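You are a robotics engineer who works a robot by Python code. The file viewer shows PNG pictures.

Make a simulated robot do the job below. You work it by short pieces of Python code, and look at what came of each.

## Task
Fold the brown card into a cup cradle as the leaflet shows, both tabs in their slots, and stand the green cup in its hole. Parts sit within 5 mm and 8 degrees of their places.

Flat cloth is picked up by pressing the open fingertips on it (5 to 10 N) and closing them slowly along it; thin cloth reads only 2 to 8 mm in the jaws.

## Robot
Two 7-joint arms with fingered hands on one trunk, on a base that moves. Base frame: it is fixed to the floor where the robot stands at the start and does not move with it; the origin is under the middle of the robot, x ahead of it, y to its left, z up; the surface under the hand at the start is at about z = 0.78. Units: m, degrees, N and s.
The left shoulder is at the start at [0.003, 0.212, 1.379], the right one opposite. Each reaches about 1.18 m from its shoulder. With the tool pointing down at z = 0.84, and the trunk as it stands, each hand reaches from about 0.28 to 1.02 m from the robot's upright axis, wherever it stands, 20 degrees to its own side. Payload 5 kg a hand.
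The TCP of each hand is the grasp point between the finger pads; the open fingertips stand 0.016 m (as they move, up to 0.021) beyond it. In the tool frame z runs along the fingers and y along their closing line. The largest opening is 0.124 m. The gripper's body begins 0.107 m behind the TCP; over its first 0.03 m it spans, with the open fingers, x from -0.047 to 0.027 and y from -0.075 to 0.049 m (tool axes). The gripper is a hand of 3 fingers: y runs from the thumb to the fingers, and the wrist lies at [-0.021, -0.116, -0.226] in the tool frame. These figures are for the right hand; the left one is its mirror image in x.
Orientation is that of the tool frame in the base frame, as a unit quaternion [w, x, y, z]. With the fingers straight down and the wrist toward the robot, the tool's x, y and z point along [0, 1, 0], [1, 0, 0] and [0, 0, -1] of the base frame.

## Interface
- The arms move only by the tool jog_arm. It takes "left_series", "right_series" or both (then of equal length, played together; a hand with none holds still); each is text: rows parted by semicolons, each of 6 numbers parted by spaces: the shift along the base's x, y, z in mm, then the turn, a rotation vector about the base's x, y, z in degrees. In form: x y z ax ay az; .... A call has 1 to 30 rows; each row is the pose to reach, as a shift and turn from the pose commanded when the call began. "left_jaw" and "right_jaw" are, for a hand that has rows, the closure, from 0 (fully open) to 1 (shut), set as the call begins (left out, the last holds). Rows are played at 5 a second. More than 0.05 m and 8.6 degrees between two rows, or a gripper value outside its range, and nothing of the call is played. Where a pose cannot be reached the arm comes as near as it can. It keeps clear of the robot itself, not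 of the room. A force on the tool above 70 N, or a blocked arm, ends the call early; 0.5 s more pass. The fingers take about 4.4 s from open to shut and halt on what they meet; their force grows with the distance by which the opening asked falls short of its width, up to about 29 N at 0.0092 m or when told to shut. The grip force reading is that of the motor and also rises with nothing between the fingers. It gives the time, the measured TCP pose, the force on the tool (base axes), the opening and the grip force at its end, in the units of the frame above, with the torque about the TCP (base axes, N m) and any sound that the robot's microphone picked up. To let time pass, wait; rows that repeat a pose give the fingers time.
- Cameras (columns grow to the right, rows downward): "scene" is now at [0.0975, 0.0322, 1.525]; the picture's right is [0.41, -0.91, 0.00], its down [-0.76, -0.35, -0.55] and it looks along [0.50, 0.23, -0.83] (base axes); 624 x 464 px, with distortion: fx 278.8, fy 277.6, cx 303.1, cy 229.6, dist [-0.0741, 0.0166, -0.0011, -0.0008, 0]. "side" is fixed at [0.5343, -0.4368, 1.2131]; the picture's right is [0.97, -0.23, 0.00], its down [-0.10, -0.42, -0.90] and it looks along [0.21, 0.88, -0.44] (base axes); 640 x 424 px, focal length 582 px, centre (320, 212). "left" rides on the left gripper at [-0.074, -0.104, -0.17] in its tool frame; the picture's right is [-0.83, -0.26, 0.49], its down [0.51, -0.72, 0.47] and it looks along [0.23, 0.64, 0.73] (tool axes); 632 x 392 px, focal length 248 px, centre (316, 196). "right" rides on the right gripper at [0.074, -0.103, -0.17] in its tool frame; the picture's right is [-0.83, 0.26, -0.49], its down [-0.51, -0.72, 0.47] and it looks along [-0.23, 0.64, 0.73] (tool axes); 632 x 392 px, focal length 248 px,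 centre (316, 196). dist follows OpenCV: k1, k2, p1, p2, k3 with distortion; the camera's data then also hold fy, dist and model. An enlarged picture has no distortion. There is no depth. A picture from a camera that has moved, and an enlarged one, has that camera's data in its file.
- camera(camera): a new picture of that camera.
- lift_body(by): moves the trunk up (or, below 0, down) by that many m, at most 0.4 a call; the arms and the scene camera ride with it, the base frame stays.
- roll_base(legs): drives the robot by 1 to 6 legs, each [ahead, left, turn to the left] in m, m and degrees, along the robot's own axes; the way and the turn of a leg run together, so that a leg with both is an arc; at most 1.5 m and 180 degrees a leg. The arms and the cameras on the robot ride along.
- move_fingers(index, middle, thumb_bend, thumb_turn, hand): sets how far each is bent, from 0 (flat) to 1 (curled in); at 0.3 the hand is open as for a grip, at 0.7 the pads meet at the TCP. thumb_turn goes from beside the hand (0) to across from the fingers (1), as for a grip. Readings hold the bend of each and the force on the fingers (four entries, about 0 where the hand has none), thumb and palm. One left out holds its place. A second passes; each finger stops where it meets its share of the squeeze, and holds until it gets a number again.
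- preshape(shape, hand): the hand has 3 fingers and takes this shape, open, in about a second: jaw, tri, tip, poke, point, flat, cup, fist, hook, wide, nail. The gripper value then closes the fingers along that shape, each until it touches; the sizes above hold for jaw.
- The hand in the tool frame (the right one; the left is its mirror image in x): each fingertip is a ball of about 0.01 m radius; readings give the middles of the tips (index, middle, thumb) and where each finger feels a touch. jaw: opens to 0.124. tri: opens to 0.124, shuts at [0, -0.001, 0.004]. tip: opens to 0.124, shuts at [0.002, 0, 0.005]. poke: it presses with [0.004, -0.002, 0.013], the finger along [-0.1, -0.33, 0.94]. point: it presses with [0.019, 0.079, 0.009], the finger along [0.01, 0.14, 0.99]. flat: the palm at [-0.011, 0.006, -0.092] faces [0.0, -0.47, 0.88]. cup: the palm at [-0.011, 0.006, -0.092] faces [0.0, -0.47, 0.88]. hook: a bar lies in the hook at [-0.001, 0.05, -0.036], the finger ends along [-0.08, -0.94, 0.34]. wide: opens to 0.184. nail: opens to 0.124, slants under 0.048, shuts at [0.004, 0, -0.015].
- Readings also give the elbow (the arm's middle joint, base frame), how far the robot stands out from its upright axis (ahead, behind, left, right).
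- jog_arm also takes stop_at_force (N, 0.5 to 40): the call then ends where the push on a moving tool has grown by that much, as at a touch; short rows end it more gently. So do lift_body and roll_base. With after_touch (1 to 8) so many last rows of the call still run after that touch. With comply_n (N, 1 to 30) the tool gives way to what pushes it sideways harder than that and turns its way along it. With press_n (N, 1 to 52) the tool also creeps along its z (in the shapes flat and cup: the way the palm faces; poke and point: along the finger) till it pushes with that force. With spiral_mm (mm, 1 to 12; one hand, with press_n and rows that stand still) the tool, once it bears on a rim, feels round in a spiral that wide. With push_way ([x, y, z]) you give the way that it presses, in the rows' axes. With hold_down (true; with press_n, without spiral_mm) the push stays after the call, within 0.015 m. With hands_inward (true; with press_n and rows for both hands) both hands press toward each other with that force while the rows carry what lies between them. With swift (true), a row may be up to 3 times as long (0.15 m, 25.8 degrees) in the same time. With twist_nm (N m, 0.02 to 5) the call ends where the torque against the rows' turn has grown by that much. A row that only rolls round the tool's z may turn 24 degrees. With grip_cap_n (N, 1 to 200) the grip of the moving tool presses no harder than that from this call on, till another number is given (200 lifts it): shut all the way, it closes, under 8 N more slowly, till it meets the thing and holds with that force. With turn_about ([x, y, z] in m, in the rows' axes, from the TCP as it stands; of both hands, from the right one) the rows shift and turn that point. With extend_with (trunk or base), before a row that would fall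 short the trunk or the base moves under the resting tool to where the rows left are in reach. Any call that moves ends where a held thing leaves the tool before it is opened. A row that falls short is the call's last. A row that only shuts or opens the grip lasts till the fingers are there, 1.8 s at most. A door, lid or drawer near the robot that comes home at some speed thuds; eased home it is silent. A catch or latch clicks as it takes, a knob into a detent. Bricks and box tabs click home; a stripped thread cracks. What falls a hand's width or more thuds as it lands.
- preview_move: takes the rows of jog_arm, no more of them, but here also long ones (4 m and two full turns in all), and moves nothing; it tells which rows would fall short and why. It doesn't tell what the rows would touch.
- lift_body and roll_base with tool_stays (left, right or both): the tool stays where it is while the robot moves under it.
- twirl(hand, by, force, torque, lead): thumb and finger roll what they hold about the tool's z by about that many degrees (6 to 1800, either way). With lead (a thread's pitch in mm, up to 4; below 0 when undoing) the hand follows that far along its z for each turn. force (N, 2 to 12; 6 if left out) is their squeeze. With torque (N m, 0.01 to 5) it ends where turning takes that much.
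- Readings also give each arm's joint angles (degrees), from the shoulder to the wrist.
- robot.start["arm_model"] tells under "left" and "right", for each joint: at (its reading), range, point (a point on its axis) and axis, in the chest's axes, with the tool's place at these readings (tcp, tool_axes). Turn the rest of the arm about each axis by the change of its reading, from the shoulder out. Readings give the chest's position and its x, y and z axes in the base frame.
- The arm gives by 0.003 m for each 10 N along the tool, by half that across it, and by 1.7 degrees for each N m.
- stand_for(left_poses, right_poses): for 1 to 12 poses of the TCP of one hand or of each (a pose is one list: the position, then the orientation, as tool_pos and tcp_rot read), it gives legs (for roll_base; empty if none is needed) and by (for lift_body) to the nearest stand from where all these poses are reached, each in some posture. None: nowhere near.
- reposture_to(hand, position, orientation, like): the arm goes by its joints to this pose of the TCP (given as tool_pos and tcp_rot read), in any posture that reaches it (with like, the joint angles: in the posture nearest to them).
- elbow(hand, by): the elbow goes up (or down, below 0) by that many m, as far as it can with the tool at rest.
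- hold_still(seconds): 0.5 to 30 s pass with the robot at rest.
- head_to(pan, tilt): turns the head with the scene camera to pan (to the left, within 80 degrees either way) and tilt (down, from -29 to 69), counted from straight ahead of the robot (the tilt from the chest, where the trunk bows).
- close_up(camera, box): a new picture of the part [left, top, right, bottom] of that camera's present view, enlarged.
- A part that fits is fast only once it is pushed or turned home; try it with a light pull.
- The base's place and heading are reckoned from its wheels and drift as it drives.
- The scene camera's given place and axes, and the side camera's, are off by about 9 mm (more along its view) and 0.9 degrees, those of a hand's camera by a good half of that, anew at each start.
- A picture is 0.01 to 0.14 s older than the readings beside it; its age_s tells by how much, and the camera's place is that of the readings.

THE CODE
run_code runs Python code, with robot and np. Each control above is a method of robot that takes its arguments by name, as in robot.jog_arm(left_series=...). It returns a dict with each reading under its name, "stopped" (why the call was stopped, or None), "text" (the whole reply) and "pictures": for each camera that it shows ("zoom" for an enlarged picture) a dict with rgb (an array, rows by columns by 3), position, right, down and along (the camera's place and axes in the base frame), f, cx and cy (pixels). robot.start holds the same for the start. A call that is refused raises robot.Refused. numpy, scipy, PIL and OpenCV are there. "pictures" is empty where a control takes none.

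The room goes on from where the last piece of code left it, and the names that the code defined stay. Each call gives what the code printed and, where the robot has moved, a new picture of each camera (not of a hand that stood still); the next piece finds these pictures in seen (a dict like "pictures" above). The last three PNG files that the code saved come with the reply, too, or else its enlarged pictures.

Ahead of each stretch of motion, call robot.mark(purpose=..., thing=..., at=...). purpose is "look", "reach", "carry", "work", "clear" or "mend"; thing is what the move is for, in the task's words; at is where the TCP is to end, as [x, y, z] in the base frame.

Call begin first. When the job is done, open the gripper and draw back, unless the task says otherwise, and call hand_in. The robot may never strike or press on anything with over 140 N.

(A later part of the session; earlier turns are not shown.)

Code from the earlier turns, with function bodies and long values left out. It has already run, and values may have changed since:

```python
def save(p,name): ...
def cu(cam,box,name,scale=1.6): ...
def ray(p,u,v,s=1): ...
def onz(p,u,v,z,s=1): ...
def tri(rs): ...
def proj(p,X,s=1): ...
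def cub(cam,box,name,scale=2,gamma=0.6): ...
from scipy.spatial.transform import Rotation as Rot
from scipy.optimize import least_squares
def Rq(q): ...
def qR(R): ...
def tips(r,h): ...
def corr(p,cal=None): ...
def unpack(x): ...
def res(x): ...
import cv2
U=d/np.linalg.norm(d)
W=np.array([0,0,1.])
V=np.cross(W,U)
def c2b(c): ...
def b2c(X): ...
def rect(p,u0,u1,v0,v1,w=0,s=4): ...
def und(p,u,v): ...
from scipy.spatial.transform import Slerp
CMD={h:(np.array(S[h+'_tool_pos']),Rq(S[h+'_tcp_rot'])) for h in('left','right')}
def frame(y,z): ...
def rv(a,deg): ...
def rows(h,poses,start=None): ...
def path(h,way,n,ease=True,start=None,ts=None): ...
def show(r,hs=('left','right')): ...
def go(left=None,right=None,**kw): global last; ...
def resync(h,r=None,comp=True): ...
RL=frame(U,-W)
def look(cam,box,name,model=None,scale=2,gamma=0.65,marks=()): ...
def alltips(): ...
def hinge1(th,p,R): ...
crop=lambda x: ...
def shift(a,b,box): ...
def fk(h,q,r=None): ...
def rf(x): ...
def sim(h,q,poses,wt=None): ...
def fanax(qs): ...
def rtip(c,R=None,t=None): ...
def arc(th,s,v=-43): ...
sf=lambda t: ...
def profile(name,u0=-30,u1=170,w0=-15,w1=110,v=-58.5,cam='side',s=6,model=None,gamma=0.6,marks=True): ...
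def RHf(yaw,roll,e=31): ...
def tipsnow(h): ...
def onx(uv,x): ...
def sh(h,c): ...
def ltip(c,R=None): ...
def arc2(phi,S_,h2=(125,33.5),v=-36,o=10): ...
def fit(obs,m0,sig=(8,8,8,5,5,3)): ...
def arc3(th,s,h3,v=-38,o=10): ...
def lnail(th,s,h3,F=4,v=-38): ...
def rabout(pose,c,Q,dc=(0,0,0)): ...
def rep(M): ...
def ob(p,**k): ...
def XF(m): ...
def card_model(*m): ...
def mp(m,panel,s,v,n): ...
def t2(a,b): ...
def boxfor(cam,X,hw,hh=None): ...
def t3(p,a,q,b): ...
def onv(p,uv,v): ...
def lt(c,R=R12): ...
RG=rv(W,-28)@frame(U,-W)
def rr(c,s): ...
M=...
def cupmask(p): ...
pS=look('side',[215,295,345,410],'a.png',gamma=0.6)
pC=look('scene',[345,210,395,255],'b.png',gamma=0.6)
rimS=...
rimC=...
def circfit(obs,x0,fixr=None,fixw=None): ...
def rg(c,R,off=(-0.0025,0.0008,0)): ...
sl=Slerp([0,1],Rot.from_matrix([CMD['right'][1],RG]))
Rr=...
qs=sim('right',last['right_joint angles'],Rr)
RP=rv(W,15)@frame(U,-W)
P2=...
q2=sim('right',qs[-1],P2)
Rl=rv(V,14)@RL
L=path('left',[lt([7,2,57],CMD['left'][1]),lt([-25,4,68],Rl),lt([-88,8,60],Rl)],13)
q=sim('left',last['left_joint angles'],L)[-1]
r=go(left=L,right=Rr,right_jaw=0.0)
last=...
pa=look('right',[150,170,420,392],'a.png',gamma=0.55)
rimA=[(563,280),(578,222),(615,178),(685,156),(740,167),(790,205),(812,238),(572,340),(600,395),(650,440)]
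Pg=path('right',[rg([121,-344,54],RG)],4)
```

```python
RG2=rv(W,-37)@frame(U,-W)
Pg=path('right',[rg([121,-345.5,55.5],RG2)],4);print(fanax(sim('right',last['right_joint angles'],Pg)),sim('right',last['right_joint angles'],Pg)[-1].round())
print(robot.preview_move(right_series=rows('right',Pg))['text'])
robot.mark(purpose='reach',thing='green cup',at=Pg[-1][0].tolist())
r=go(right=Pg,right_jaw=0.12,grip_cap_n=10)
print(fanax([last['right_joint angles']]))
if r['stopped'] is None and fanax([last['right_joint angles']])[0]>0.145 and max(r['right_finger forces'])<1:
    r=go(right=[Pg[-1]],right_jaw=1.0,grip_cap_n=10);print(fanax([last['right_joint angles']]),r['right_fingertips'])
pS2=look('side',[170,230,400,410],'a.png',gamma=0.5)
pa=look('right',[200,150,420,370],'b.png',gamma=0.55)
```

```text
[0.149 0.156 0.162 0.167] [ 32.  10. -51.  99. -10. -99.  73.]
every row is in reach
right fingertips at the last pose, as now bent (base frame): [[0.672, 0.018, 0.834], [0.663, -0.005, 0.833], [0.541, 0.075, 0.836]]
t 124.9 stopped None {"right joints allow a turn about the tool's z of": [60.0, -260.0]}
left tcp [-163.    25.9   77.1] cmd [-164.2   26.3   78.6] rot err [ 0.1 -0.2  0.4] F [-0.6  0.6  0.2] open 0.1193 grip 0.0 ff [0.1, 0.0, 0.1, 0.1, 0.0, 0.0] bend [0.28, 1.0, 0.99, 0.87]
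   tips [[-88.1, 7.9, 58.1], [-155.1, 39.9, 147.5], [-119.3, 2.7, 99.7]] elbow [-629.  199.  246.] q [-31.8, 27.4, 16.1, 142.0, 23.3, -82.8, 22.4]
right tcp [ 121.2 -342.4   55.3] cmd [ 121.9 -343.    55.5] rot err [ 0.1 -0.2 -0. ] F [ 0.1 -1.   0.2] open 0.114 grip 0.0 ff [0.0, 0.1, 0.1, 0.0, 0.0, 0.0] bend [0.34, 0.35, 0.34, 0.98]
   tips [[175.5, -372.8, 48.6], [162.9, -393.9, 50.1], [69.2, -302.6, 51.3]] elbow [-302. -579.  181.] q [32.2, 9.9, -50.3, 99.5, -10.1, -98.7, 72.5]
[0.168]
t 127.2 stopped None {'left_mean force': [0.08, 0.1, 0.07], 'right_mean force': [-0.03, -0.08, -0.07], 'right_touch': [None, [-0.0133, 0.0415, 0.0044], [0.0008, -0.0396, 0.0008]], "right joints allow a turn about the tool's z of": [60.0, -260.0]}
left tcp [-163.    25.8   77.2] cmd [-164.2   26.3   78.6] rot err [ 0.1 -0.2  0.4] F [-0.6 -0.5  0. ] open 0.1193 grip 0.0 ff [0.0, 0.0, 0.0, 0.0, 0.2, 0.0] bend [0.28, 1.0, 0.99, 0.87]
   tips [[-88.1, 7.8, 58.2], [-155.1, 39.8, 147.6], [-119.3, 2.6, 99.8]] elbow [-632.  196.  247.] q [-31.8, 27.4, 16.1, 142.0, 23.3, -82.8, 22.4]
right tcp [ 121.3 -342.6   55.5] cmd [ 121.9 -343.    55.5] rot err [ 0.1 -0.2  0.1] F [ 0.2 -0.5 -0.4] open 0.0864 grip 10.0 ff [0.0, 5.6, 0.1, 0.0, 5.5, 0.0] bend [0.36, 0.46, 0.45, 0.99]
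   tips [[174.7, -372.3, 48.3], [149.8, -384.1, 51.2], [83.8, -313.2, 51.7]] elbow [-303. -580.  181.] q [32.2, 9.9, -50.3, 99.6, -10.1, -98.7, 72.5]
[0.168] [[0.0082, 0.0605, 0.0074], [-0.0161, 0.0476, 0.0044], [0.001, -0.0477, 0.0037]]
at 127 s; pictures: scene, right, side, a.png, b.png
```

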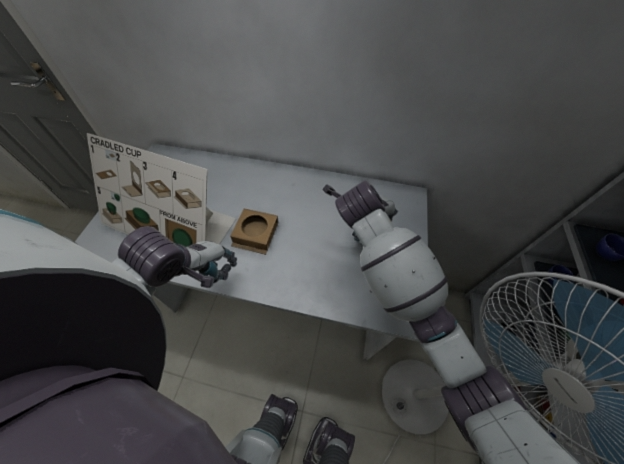

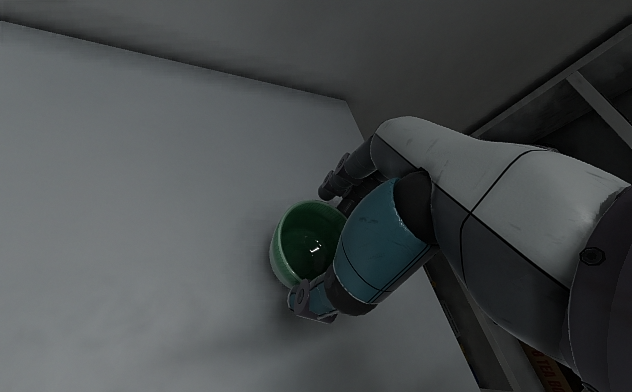

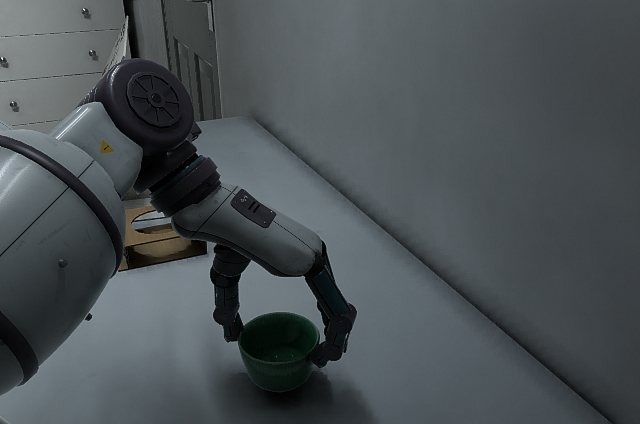

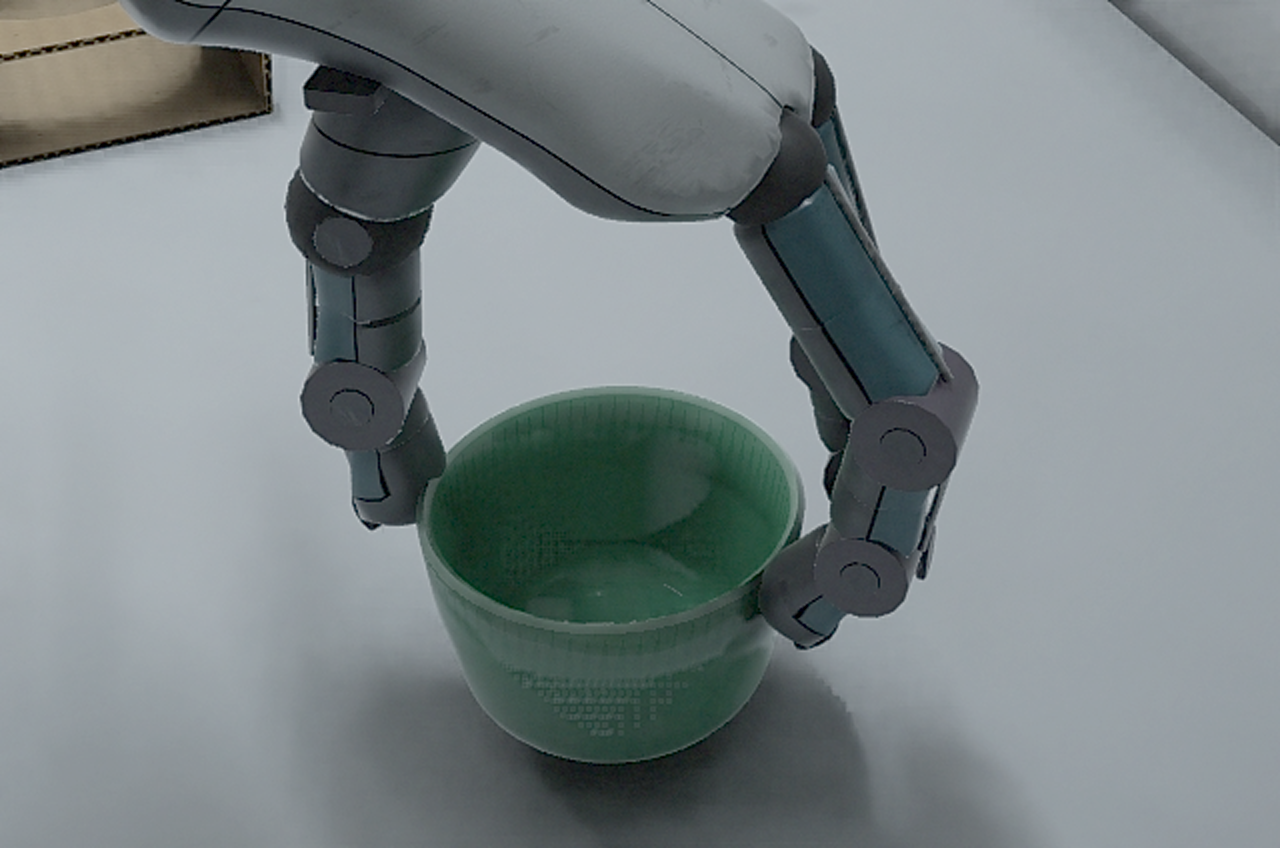

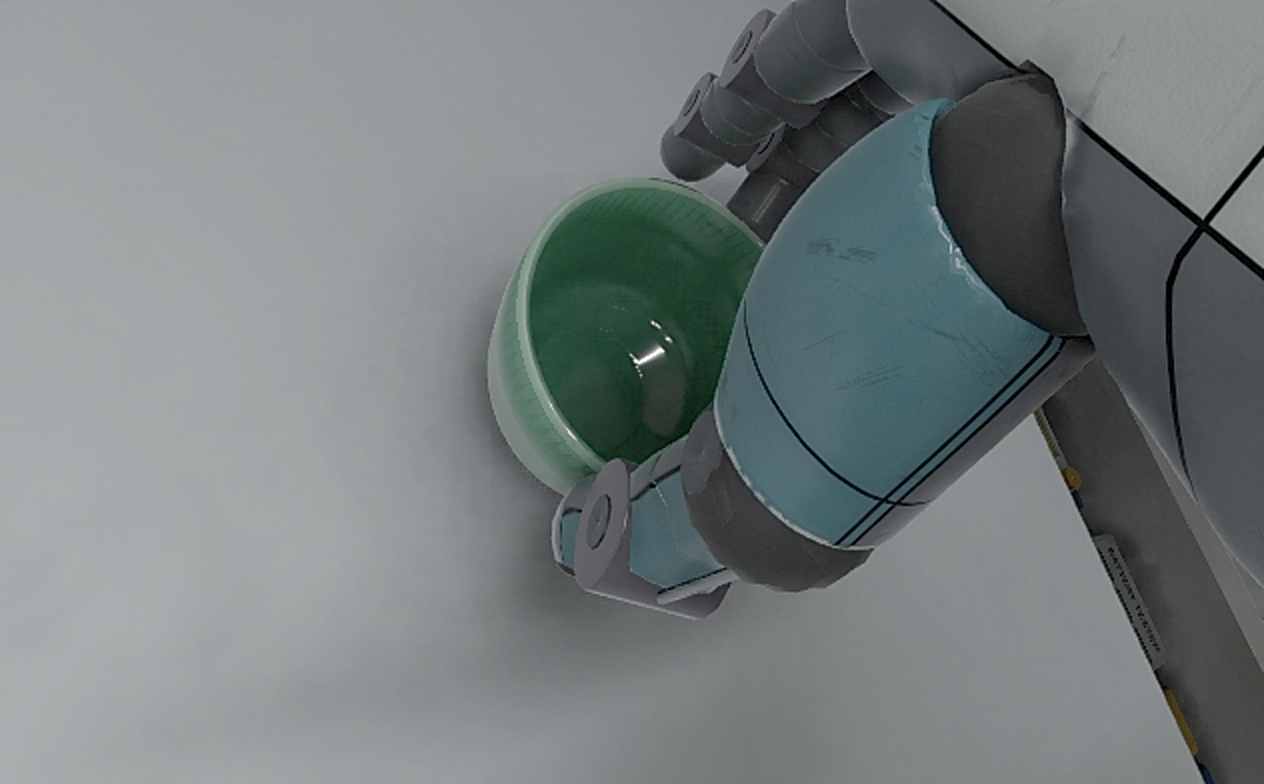

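```python
print(tipsnow('right'))
pa=look('right',[290,130,400,230],'b.png',gamma=0.5)
print(last['text'])
```

```text
[[ 174.6 -372.3   49.3]
 [ 149.2 -384.    51.3]
 [  83.6 -313.3   52.3]]
clock: 127.2
left_tool_pos: [0.2602, 0.3541, 0.8589]
left_tcp_rot: [-0.077, 0.634, 0.764, -0.092]
left_force: [-0.5, -0.6, 0.0]
left_mean force: [0.08, 0.1, 0.07]
left_ft_torque: [-0.03, 0.03, 0.0]
left_opening: 0.1193
left_grip_force: 0.0
left_shape: point
left_bend: [0.28, 1.0, 0.99, 0.87]
left_finger forces: [0.0, 0.0, 0.0, 0.0, 0.2, 0.0]
left_fingertips: [[-0.0186, 0.0772, 0.0007], [0.014, -0.0089, -0.0702], [-0.0235, 0.0369, -0.0323]]
left_joint angles: [-31.8, 27.4, 16.1, 142.0, 23.3, -82.8, 22.4]
left_elbow: [-0.2318, 0.4387, 1.0287]
right_tool_pos: [0.6053, 0.0418, 0.8372]
right_tcp_rot: [0.0, 0.851, 0.525, 0.002]
right_force: [0.3, -0.5, -0.4]
right_mean force: [-0.03, -0.08, -0.07]
right_ft_torque: [-0.01, -0.03, 0.01]
right_opening: 0.0864
right_grip_force: 10.0
right_shape: jaw
right_bend: [0.36, 0.46, 0.45, 0.99]
right_finger forces: [0.0, 5.6, 0.1, 0.0, 5.5, 0.0]
right_fingertips: [[0.0082, 0.0605, 0.0074], [-0.0161, 0.0476, 0.0044], [0.001, -0.0477, 0.0037]]
right_touch: [-, [-0.0133, 0.0415, 0.0044], [0.0008, -0.0396, 0.0008]]
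right_joint angles: [32.2, 9.9, -50.3, 99.6, -10.1, -98.7, 72.5]
right_elbow: [0.2302, -0.2672, 0.9623]
right joints allow a turn about the tool's z of: [60.0, -260.0]
trunk travel left (down, up): [-0.564, -0.001]
robot x, y, heading: [0.0004, -0.003, -0.2]
stands out: [0.682, 0.307, 0.526, 0.348]
chest position: [-0.0174, 0.0001, 1.3824]
chest axes: [[0.9935, 0.0, -0.1138], [0.0, 1.0, 0.0], [0.1138, 0.0, 0.9935]]
head pan, tilt: [24.5, 56.5]
at 127 s; pictures: scene, side, b.png
```

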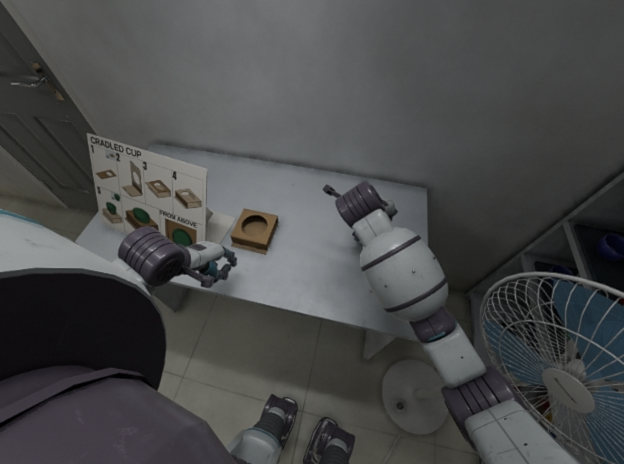

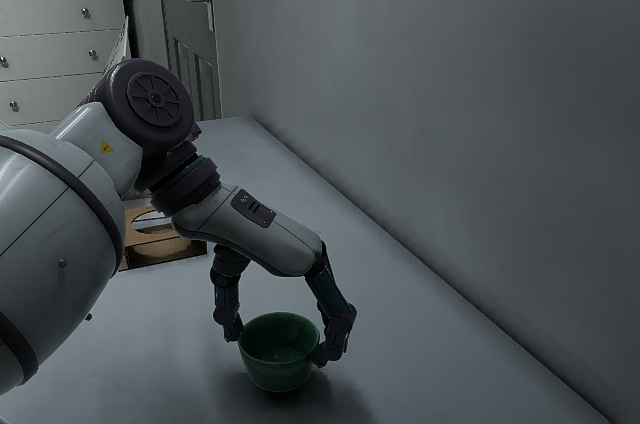

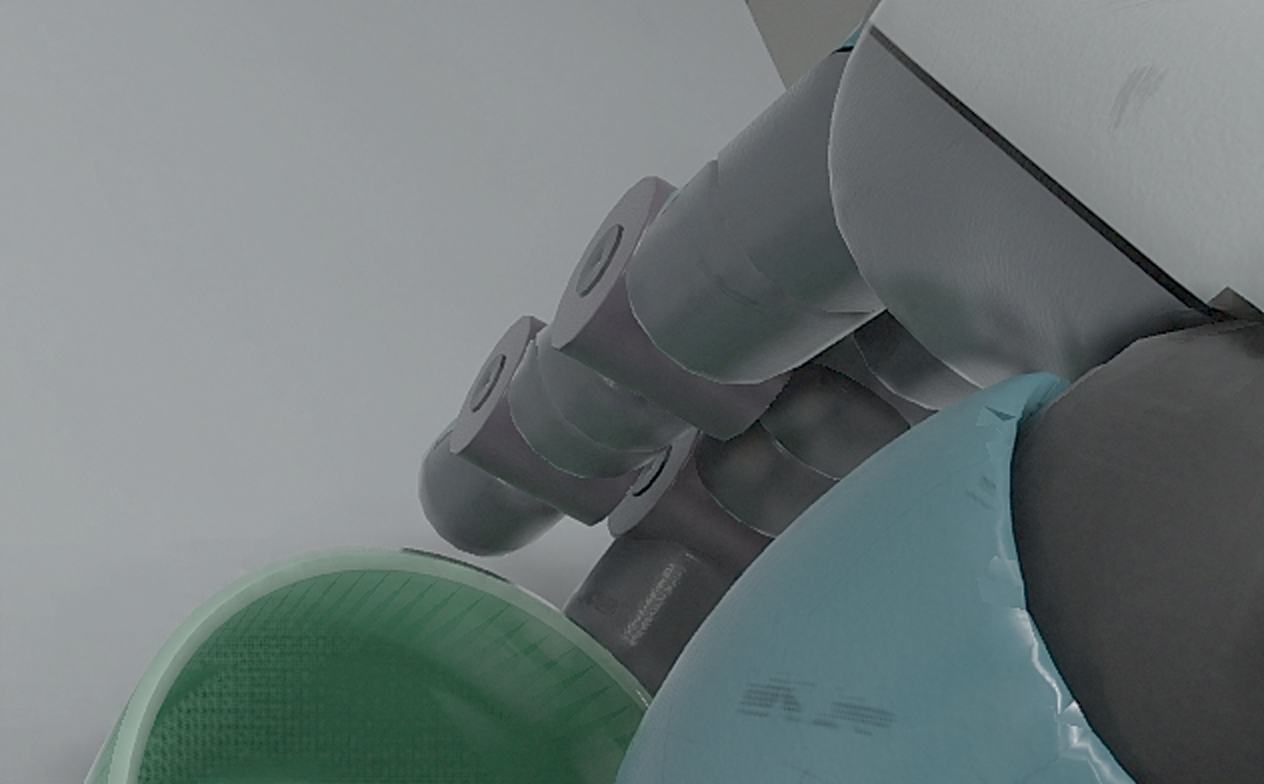

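```python
robot.mark(purpose='reach',thing='green cup',at=CMD['right'][0].tolist())
last=robot.move_fingers(index=0.52,hand='right');show(last,('right',));print(last['right_fingertips'])
pS2=look('side',[170,230,400,410],'a.png',gamma=0.5)
pa=look('right',[200,150,420,370],'b.png',gamma=0.55)
```

```text
t 128.1 stopped None {'left_mean force': [0.21, 0.0, -0.12], 'right_mean force': [0.24, -0.07, 0.19], 'right_touch': [None, [-0.0134, 0.0402, 0.0025], [-0.0003, -0.0399, 0.0015]]}
right tcp [ 121.3 -342.7   55.4] cmd [ 121.9 -343.    55.5] rot err [ 0.  -0.1  0.1] F [ 0.4 -0.3 -0.3] open 0.084 grip 6.3 ff [0.1, 5.9, 0.1, 0.1, 6.0, 0.0] bend [0.42, 0.46, 0.44, 0.99]
   tips [[166.8, -366.2, 47.1], [149.8, -384.2, 51.1], [83.8, -313.3, 51.7]] elbow [-303. -580.  181.] q [32.2, 9.9, -50.3, 99.6, -10.1, -98.7, 72.5]
[[0.0085, 0.0505, 0.0084], [-0.0161, 0.0476, 0.0044], [0.001, -0.0477, 0.0037]]
at 128 s; pictures: scene, side, a.png, b.png
```

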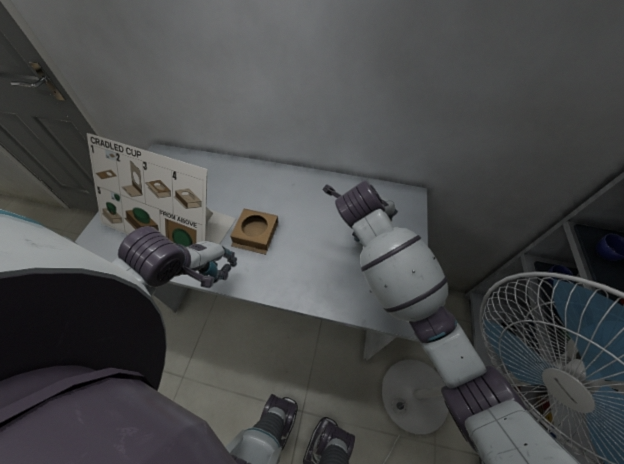

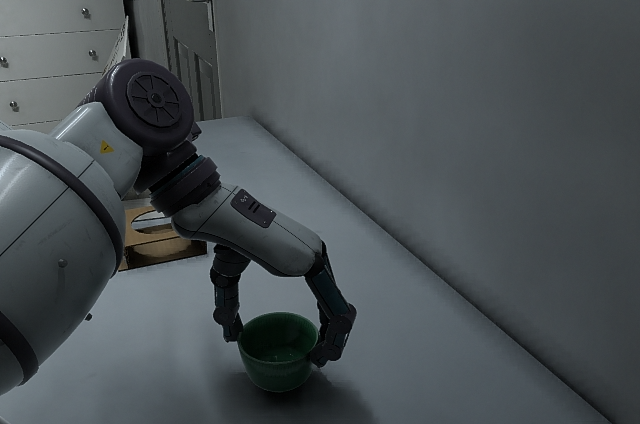

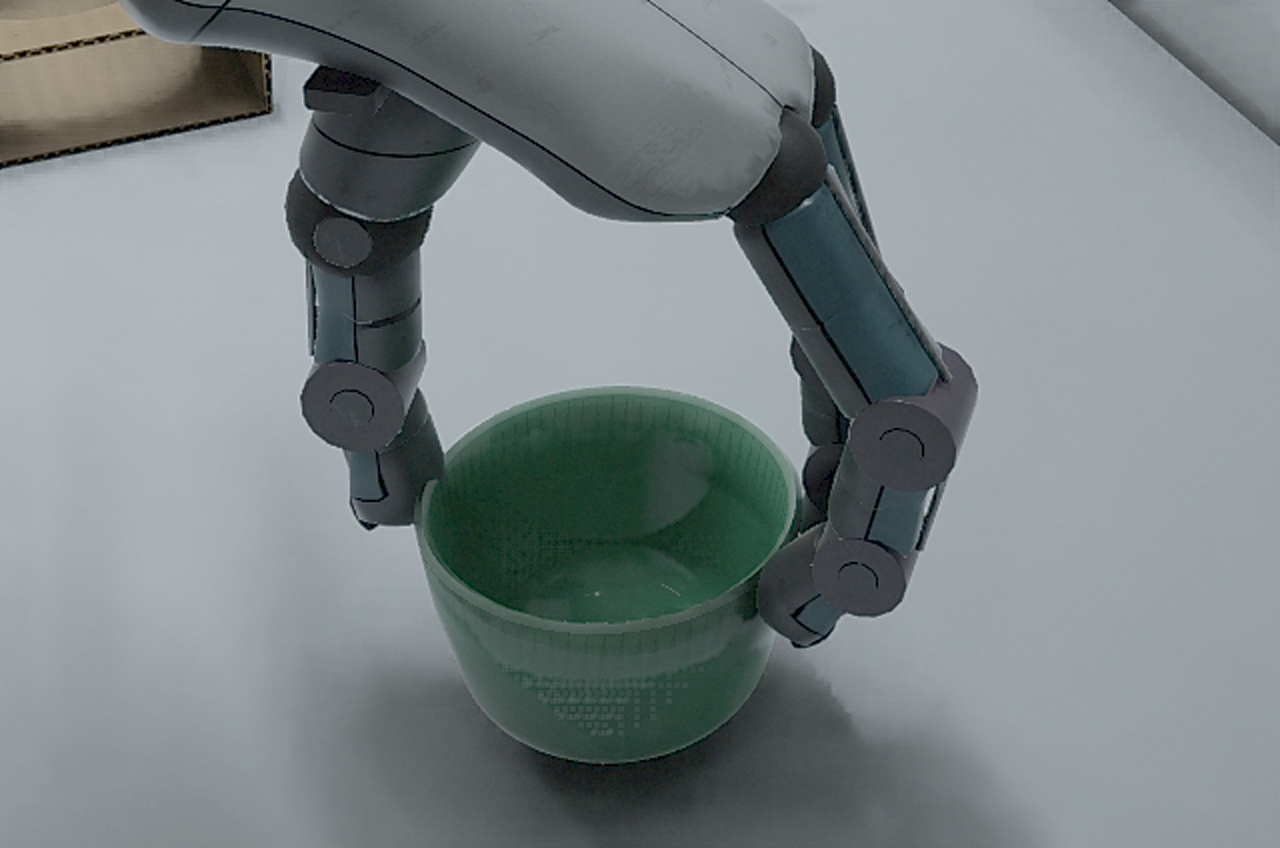

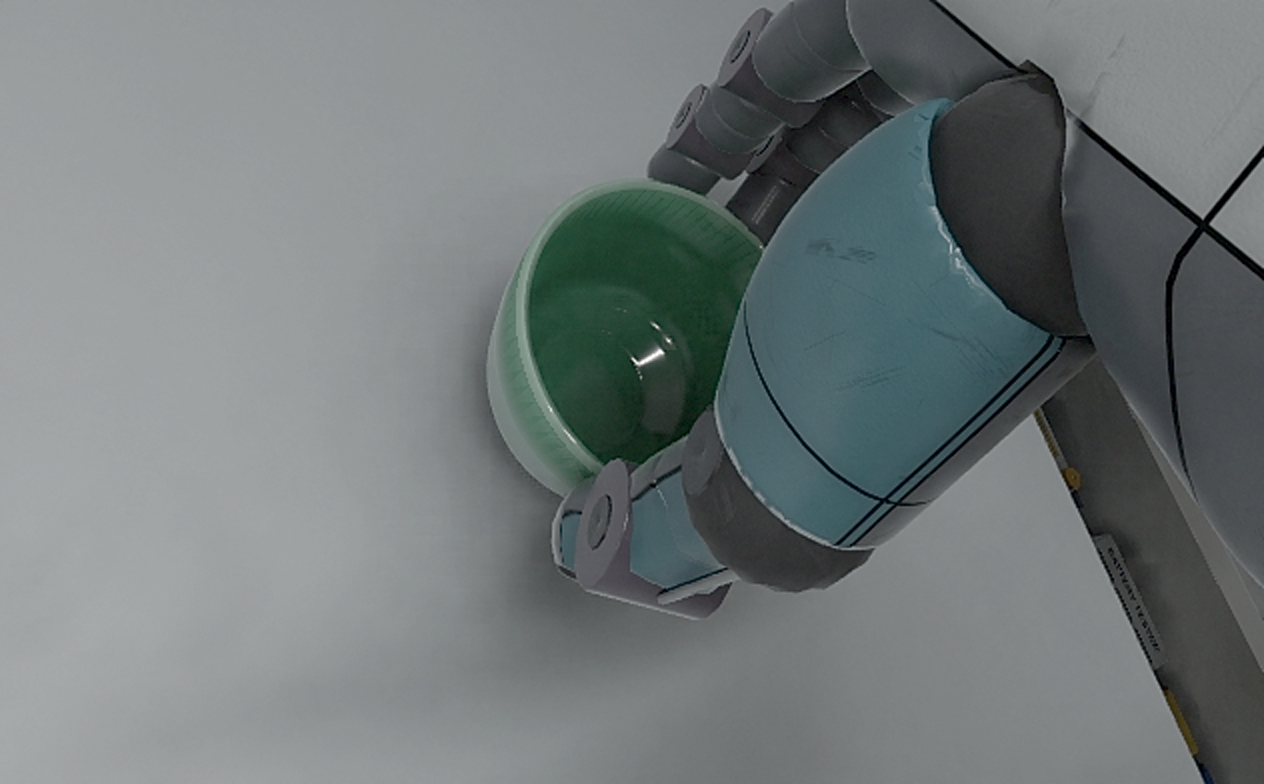

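```python
last=robot.move_fingers(index=0.62,hand='right');show(last,('right',));print(last['right_fingertips'])
pS2=look('side',[170,230,400,410],'a.png',gamma=0.5)
pa=look('right',[200,150,420,370],'b.png',gamma=0.55)
```

```text
t 129.0 stopped None {'left_mean force': [-0.25, -0.14, 0.25], 'right_mean force': [0.13, -0.18, 0.14], 'right_touch': [[0.0079, 0.0392, 0.0044], [-0.0119, 0.0389, 0.0034], [0.0001, -0.0419, 0.0025]]}
right tcp [ 121.2 -342.6   55.3] cmd [ 121.9 -343.    55.5] rot err [ 0.  -0.1  0.1] F [ 0.3 -0.1 -0.8] open 0.0814 grip 8.6 ff [4.1, 4.0, 0.0, 0.0, 8.6, 0.0] bend [0.45, 0.47, 0.44, 0.99]
   tips [[163.6, -362.2, 49.2], [148.1, -382.7, 50.5], [81.6, -313.8, 51.1]] elbow [-303. -580.  181.] q [32.2, 9.9, -50.3, 99.5, -10.1, -98.7, 72.5]
[[0.0097, 0.0456, 0.0062], [-0.016, 0.0455, 0.0049], [-0.0007, -0.049, 0.0042]]
at 129 s; pictures: scene, side, a.png, b.png
```

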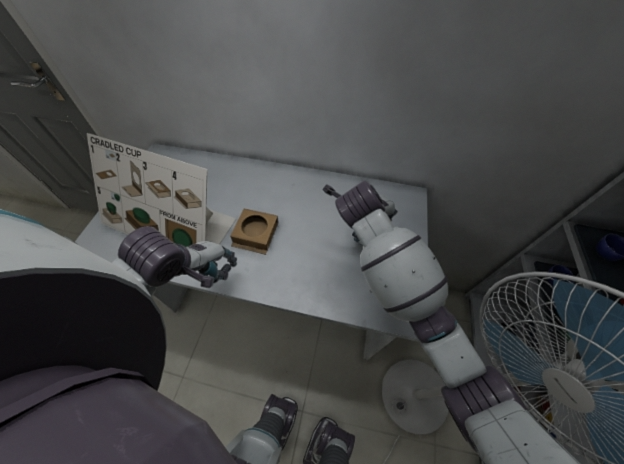

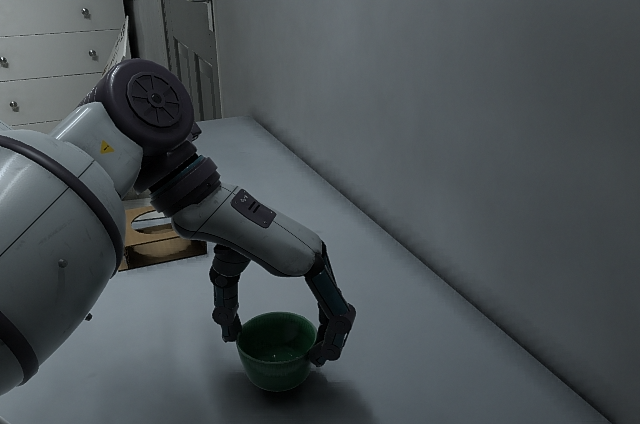

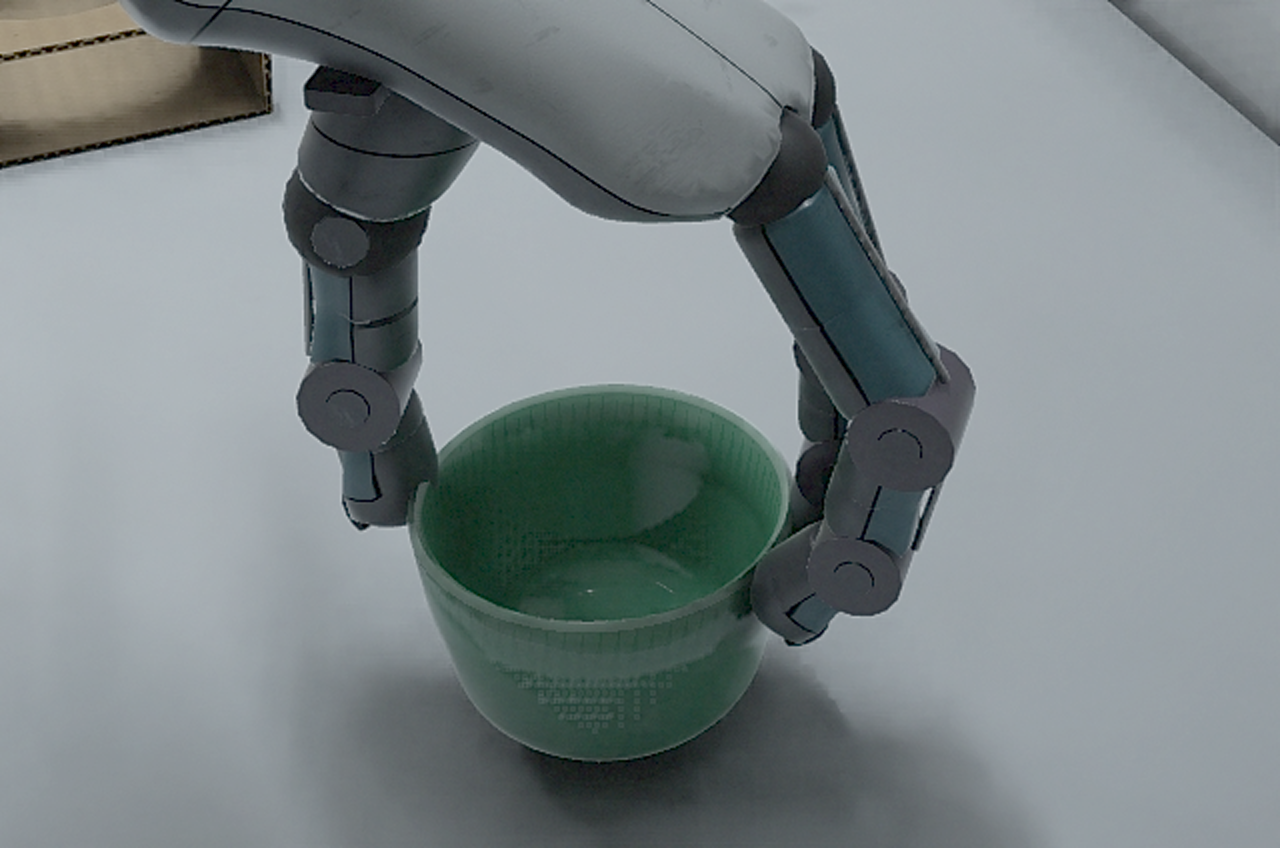

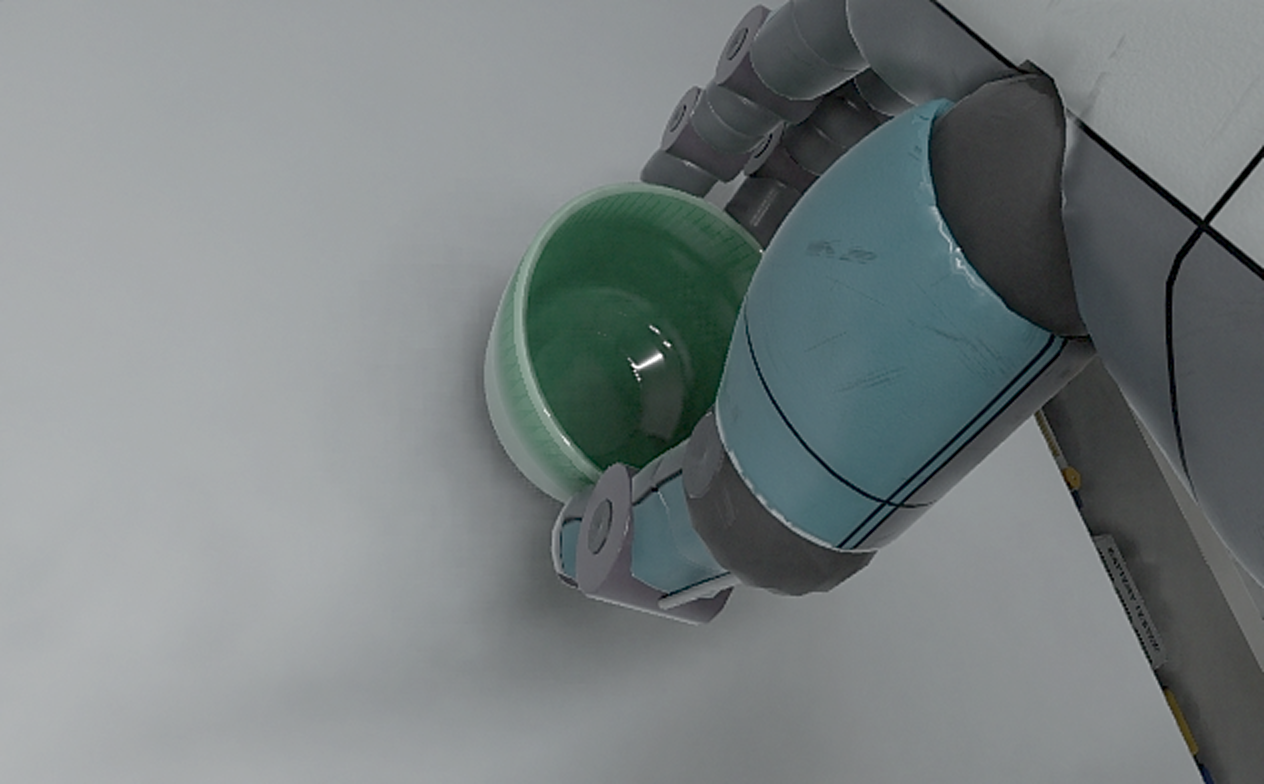

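```python
RP=rv(W,8)@frame(U,-W)
def RY(a): return rv(W,a)@frame(U,-W)
off=(-0.001,-0.0005,0)
c0=b2c(CMD['right'][0])
Pc=path('right',[(c2b(c0+[-1,6,24]),RY(-37)),(c2b(c0+[-14,75,58]),RY(-33)),rg([72,-50,118],RY(2),off),rg([63,4,102],RP,off)],16)
qs=sim('right',last['right_joint angles'],Pc);print(fanax(qs),qs[-1].round())
print('cam',b2c(Pc[-1][0]+RP@np.array([0.074,-0.103,-0.17])))
pv=robot.preview_move(right_series=rows('right',Pc))['text'];print(pv)
if pv.startswith('every row'):
    robot.mark(purpose='carry',thing='green cup',at=rg([63,4,58],RP,off)[0].tolist())
    r=go(right=Pc)
    pS2=look('side',[90,130,250,285],'a.png',gamma=0.5)
    pa=look('right',[180,150,420,380],'b.png',gamma=0.55)
    pb=look('left',[180,0,370,160],'c.png',gamma=0.55)
```

```text
[0.167 0.167 0.17  0.177 0.187 0.191 0.197 0.203 0.21  0.217 0.224 0.231 0.238 0.246 0.253 0.259] [ 40. -10. -69.  89.  -2. -88.  54.]
cam [-48.9405  64.0049 272.    ]
every row is in reach
right fingertips at the last pose, as now bent (base frame): [[0.527, 0.398, 0.877], [0.534, 0.373, 0.879], [0.439, 0.359, 0.88]]
t 132.8 stopped None {'right_touch': [[0.0104, 0.0382, 0.002], [-0.0129, 0.0348, 0.0027], [0.0014, -0.0396, 0.0017]], "right joints allow a turn about the tool's z of": [60.0, -150.0]}
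left tcp [-163.1   25.8   77.1] cmd [-164.2   26.3   78.6] rot err [ 0.1 -0.2  0.4] F [ 0.6  0.2 -0.1] open 0.1193 grip 0.0 ff [0.0, 0.0, 0.1, 0.1, 0.0, 0.0] bend [0.28, 1.0, 0.99, 0.87]
   tips [[-88.2, 7.8, 58.1], [-155.2, 39.8, 147.5], [-119.4, 2.6, 99.7]] elbow [-632.  196.  247.] q [-31.8, 27.4, 16.1, 142.0, 23.3, -82.8, 22.4]
right tcp [ 63.    5.1 102.8] cmd [ 63.4   5.1 102. ] rot err [ 0.1 -0.1  0. ] F [-0.7  0.6 -1.5] open 0.0789 grip 5.7 ff [4.3, 1.9, 0.1, 0.0, 6.1, 0.0] bend [0.45, 0.49, 0.45, 1.0]
   tips [[106.8, 21.1, 96.7], [106.6, -4.2, 98.9], [15.4, -1.7, 98.0]] elbow [-136. -466.  310.] q [58.5, -6.2, -87.3, 89.1, 16.2, -85.1, 74.2]
at 133 s; pictures: scene, right, side, a.png, b.png, c.png
```

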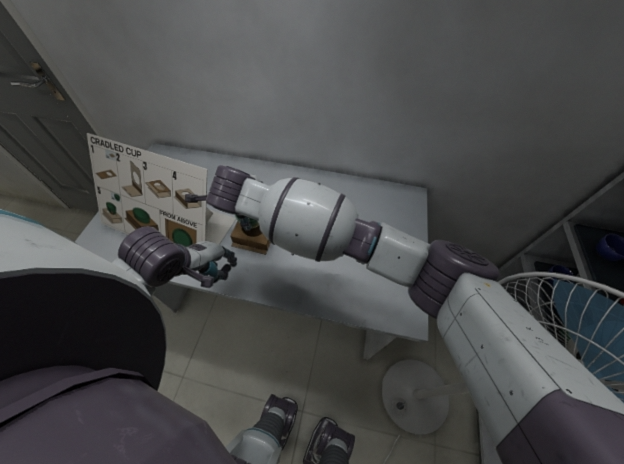

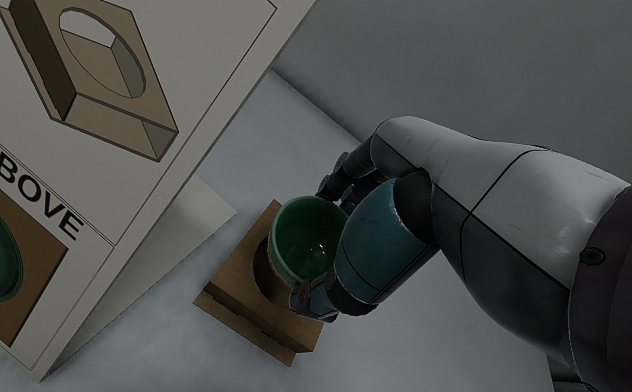

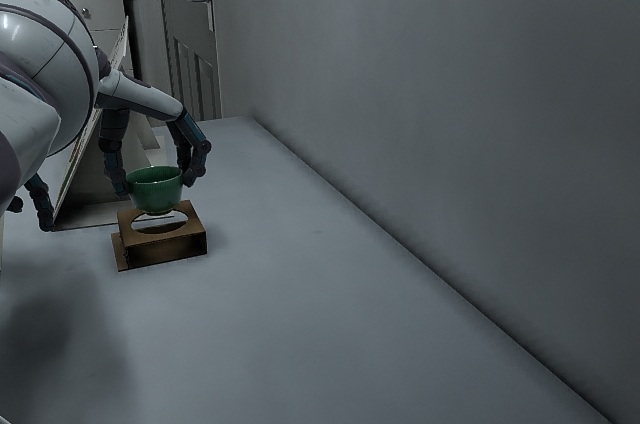

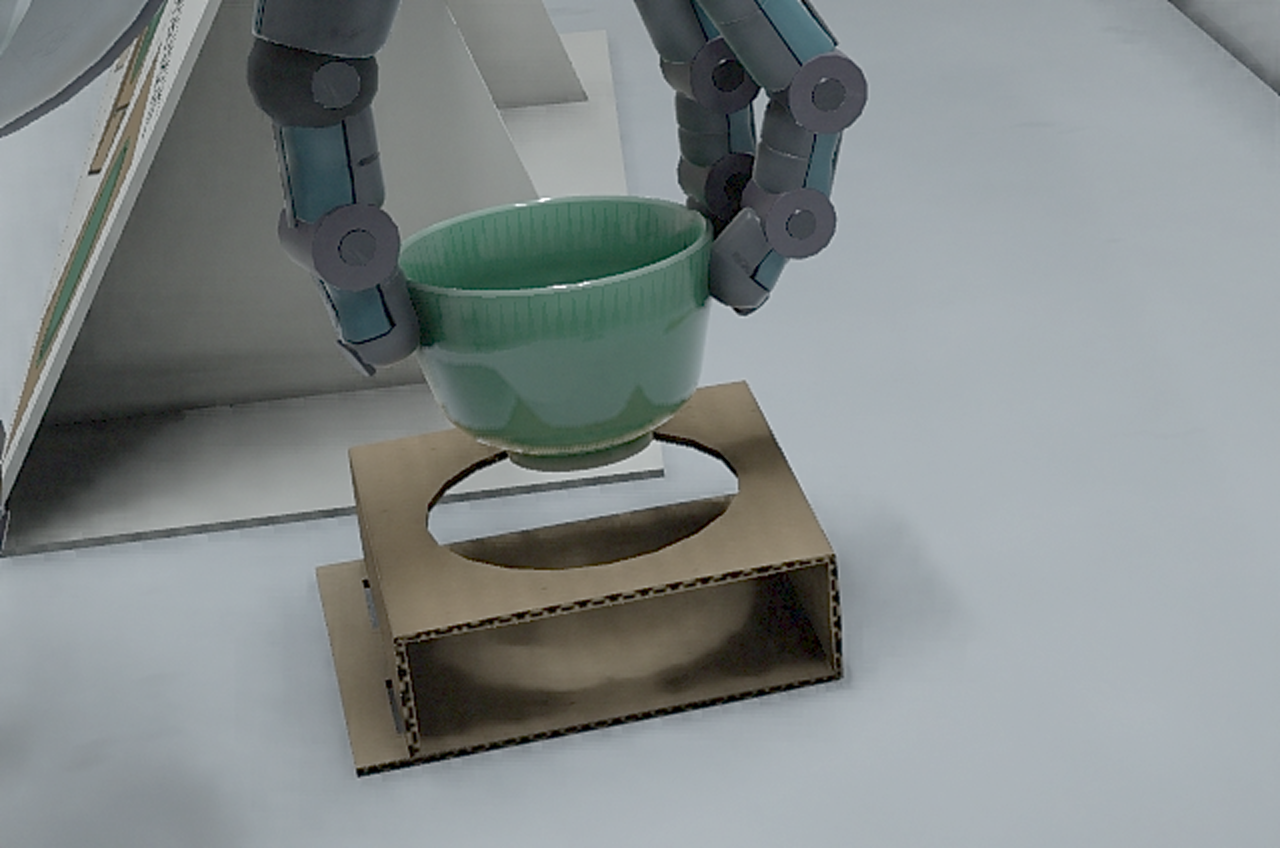

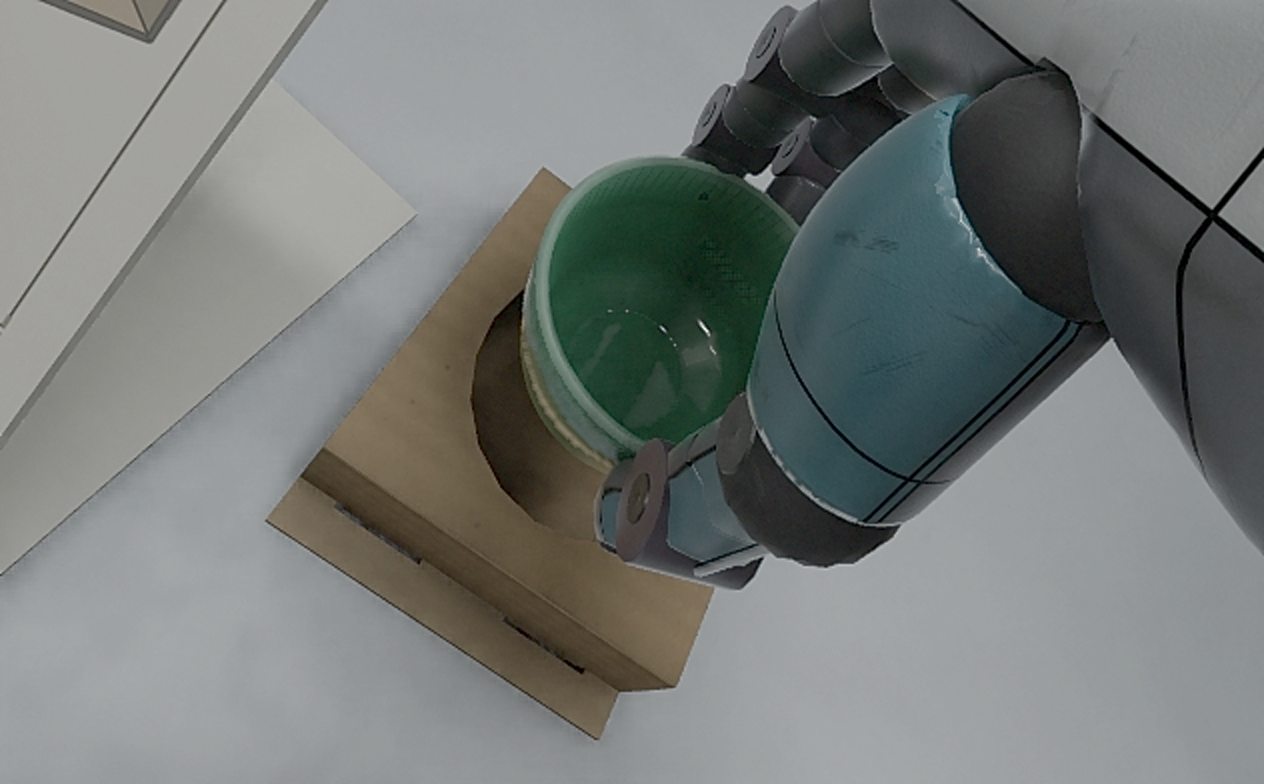

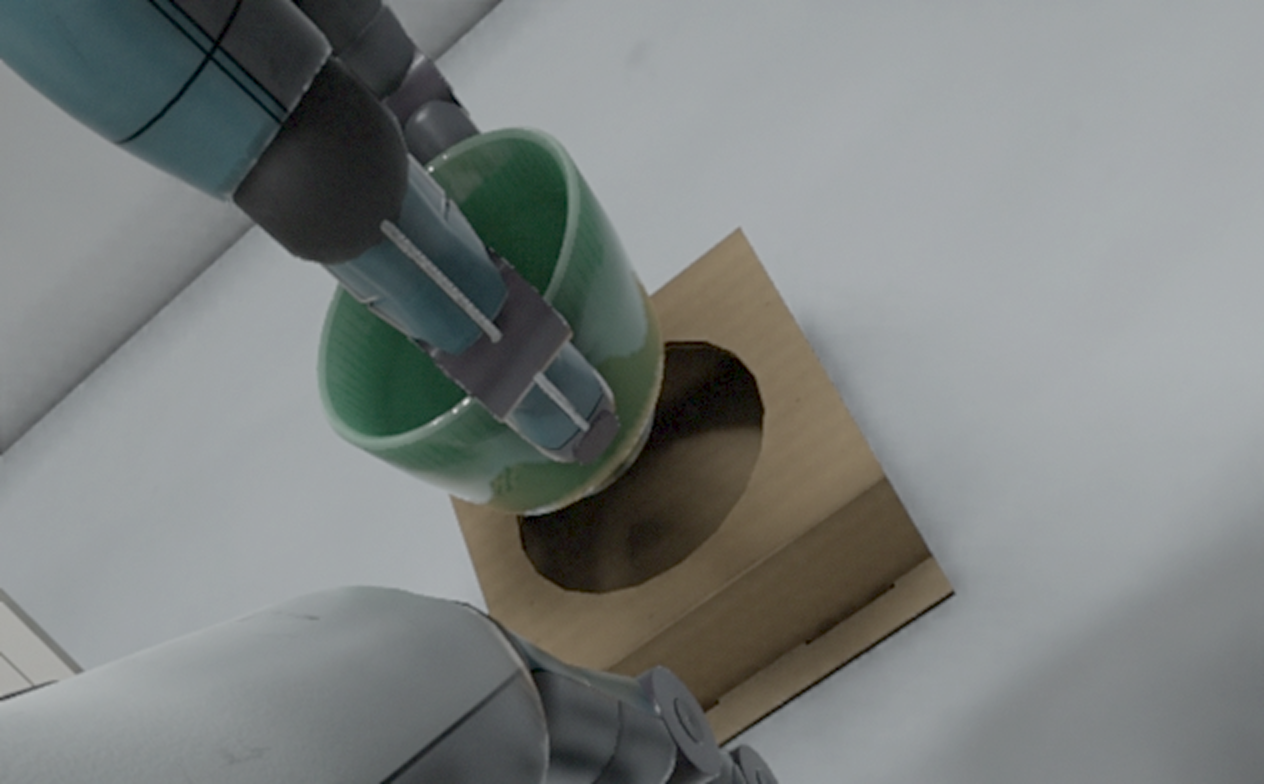

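```python
print('fan',fanax([last['right_joint angles']]),last['right_elbow'])
Ms=fit(ob(pS2,bR=(357,768),bL=(316,568),h3R=(394,638),h3L=(349,449),h2R=(835,554),h2L=(745,381),sR=(408,756)),M,[20,20,20,20,20,10,1])
Ma=fit(ob(pa,bR=(600,738),bL=(266,519),h3R=(677,686),h3L=(324,447),h2L=(544,167),sR=(619,690),sL=(302,475)),M,[3,3,3,20,20,10,1])
Mb=fit(ob(pb,bR=(952,590),h3R=(886,477),h2R=(740,228),sR=(931,553)),M,[2,2,2,20,20,1,1])
for m in (Ms,Ma,Mb): print('hole',mp(m,2,55.4,0,-1.5).round(1))
rS=[(402,244),(440,221),(500,204),(590,195),(660,199),(700,212),(712,228),(700,246),(660,268),(600,285),(540,293),(480,297),(430,291)]
rA=[(533,285),(545,225),(580,180),(650,156),(710,165),(760,192),(795,224),(545,340),(580,400),(635,443)]
rB=[(440,155),(480,134),(520,127),(555,138),(577,175),(579,220),(568,265),(552,300),(338,288),(322,330),(319,380),(332,425),(365,447),(400,446),(440,428)]
def cupfit(obs,x0):
    t=np.radians(np.arange(0,360,0.5))
    def rs(x):
        Q=Rot.from_rotvec(np.radians([x[3],x[4],0])).as_matrix();P=x[:3]+41.5*(np.c_[np.cos(t),np.sin(t),0*t]@Q.T);o=[]
        for p,pts in obs:
            d=np.array([c2b(a) for a in P])-p['position'];z=d@p['along'];q=np.c_[(p['cx']+p['f']*(d@p['right'])/z+.5)*2-.5,(p['cy']+p['f']*(d@p['down'])/z+.5)*2-.5].astype('f4')
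            sc=2*p['f']/1000/z.mean()
            o+=[cv2.pointPolygonTest(q,(float(a),float(b)),True)/sc for a,b in pts]
        return o
    s=least_squares(rs,x0,diff_step=None,jac='3-point',x_scale=1.0,method='trf') if False else None
    x=np.array(x0,float)
    for it in range(8):
        f0=np.array(rs(x));J=np.array([(np.array(rs(x+0.2*e))-f0)/0.2 for e in np.eye(5)]).T;x-=np.linalg.solve(J.T@J+0.01*np.eye(5),J.T@f0)
    return x.round(1),np.abs(rs(x)).max().round(2)
print(cupfit([(pS2,rS),(pa,rA),(pb,rB)],[62,4,102,0,0]))
print(cupfit([(pS2,rS),(pa,rA)],[62,4,102,0,0]),cupfit([(pS2,rS),(pb,rB)],[62,4,102,0,0]),cupfit([(pa,rA),(pb,rB)],[62,4,102,0,0]))
```

```text
fan [0.162] [0.3739, -0.1254, 1.0919]
[87.2 92.3 88.2 -6.2  5.6 -1.1  0.1] [ 0.4  0.1  0.  -0.2 -0.4 -0.2  0.4 -0.6  0.1  0.4  0.1  0.5 -0.1 -0.1 -0.4]
[87.1 93.3 89.2 -6.6  3.3 -1.  -0.8] [-0.6  0.6  0.6  0.2 -0.3 -0.5  0.2 -0.4 -0.2 -0.2 -0.6  0.8  0.2 -0.3 -0.1]
[87.  92.5 89.9 -8.5  5.  -1.  -0.3] [-0.   0.1 -0.1 -0.1 -0.2 -0.1 -0.   0.1  0.3]
hole [64.5  4.2 35.6]
hole [64.7  2.1 33.6]
hole [62.5  3.8 35. ]
(array([ 63.8,  11. , 106.9,  -4.9,   0.1]), np.float64(1.46))
(array([ 64. ,  10.5, 107.6,  -4.8,   0.6]), np.float64(1.16)) (array([ 63.9,  11.5, 106.8,  -4.9,  -0.4]), np.float64(1.46)) (array([ 64.4,  10.9, 105.9,  -5.1,   0.2]), np.float64(1.2))
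at 133 s; pictures: none, as the robot has not moved
```

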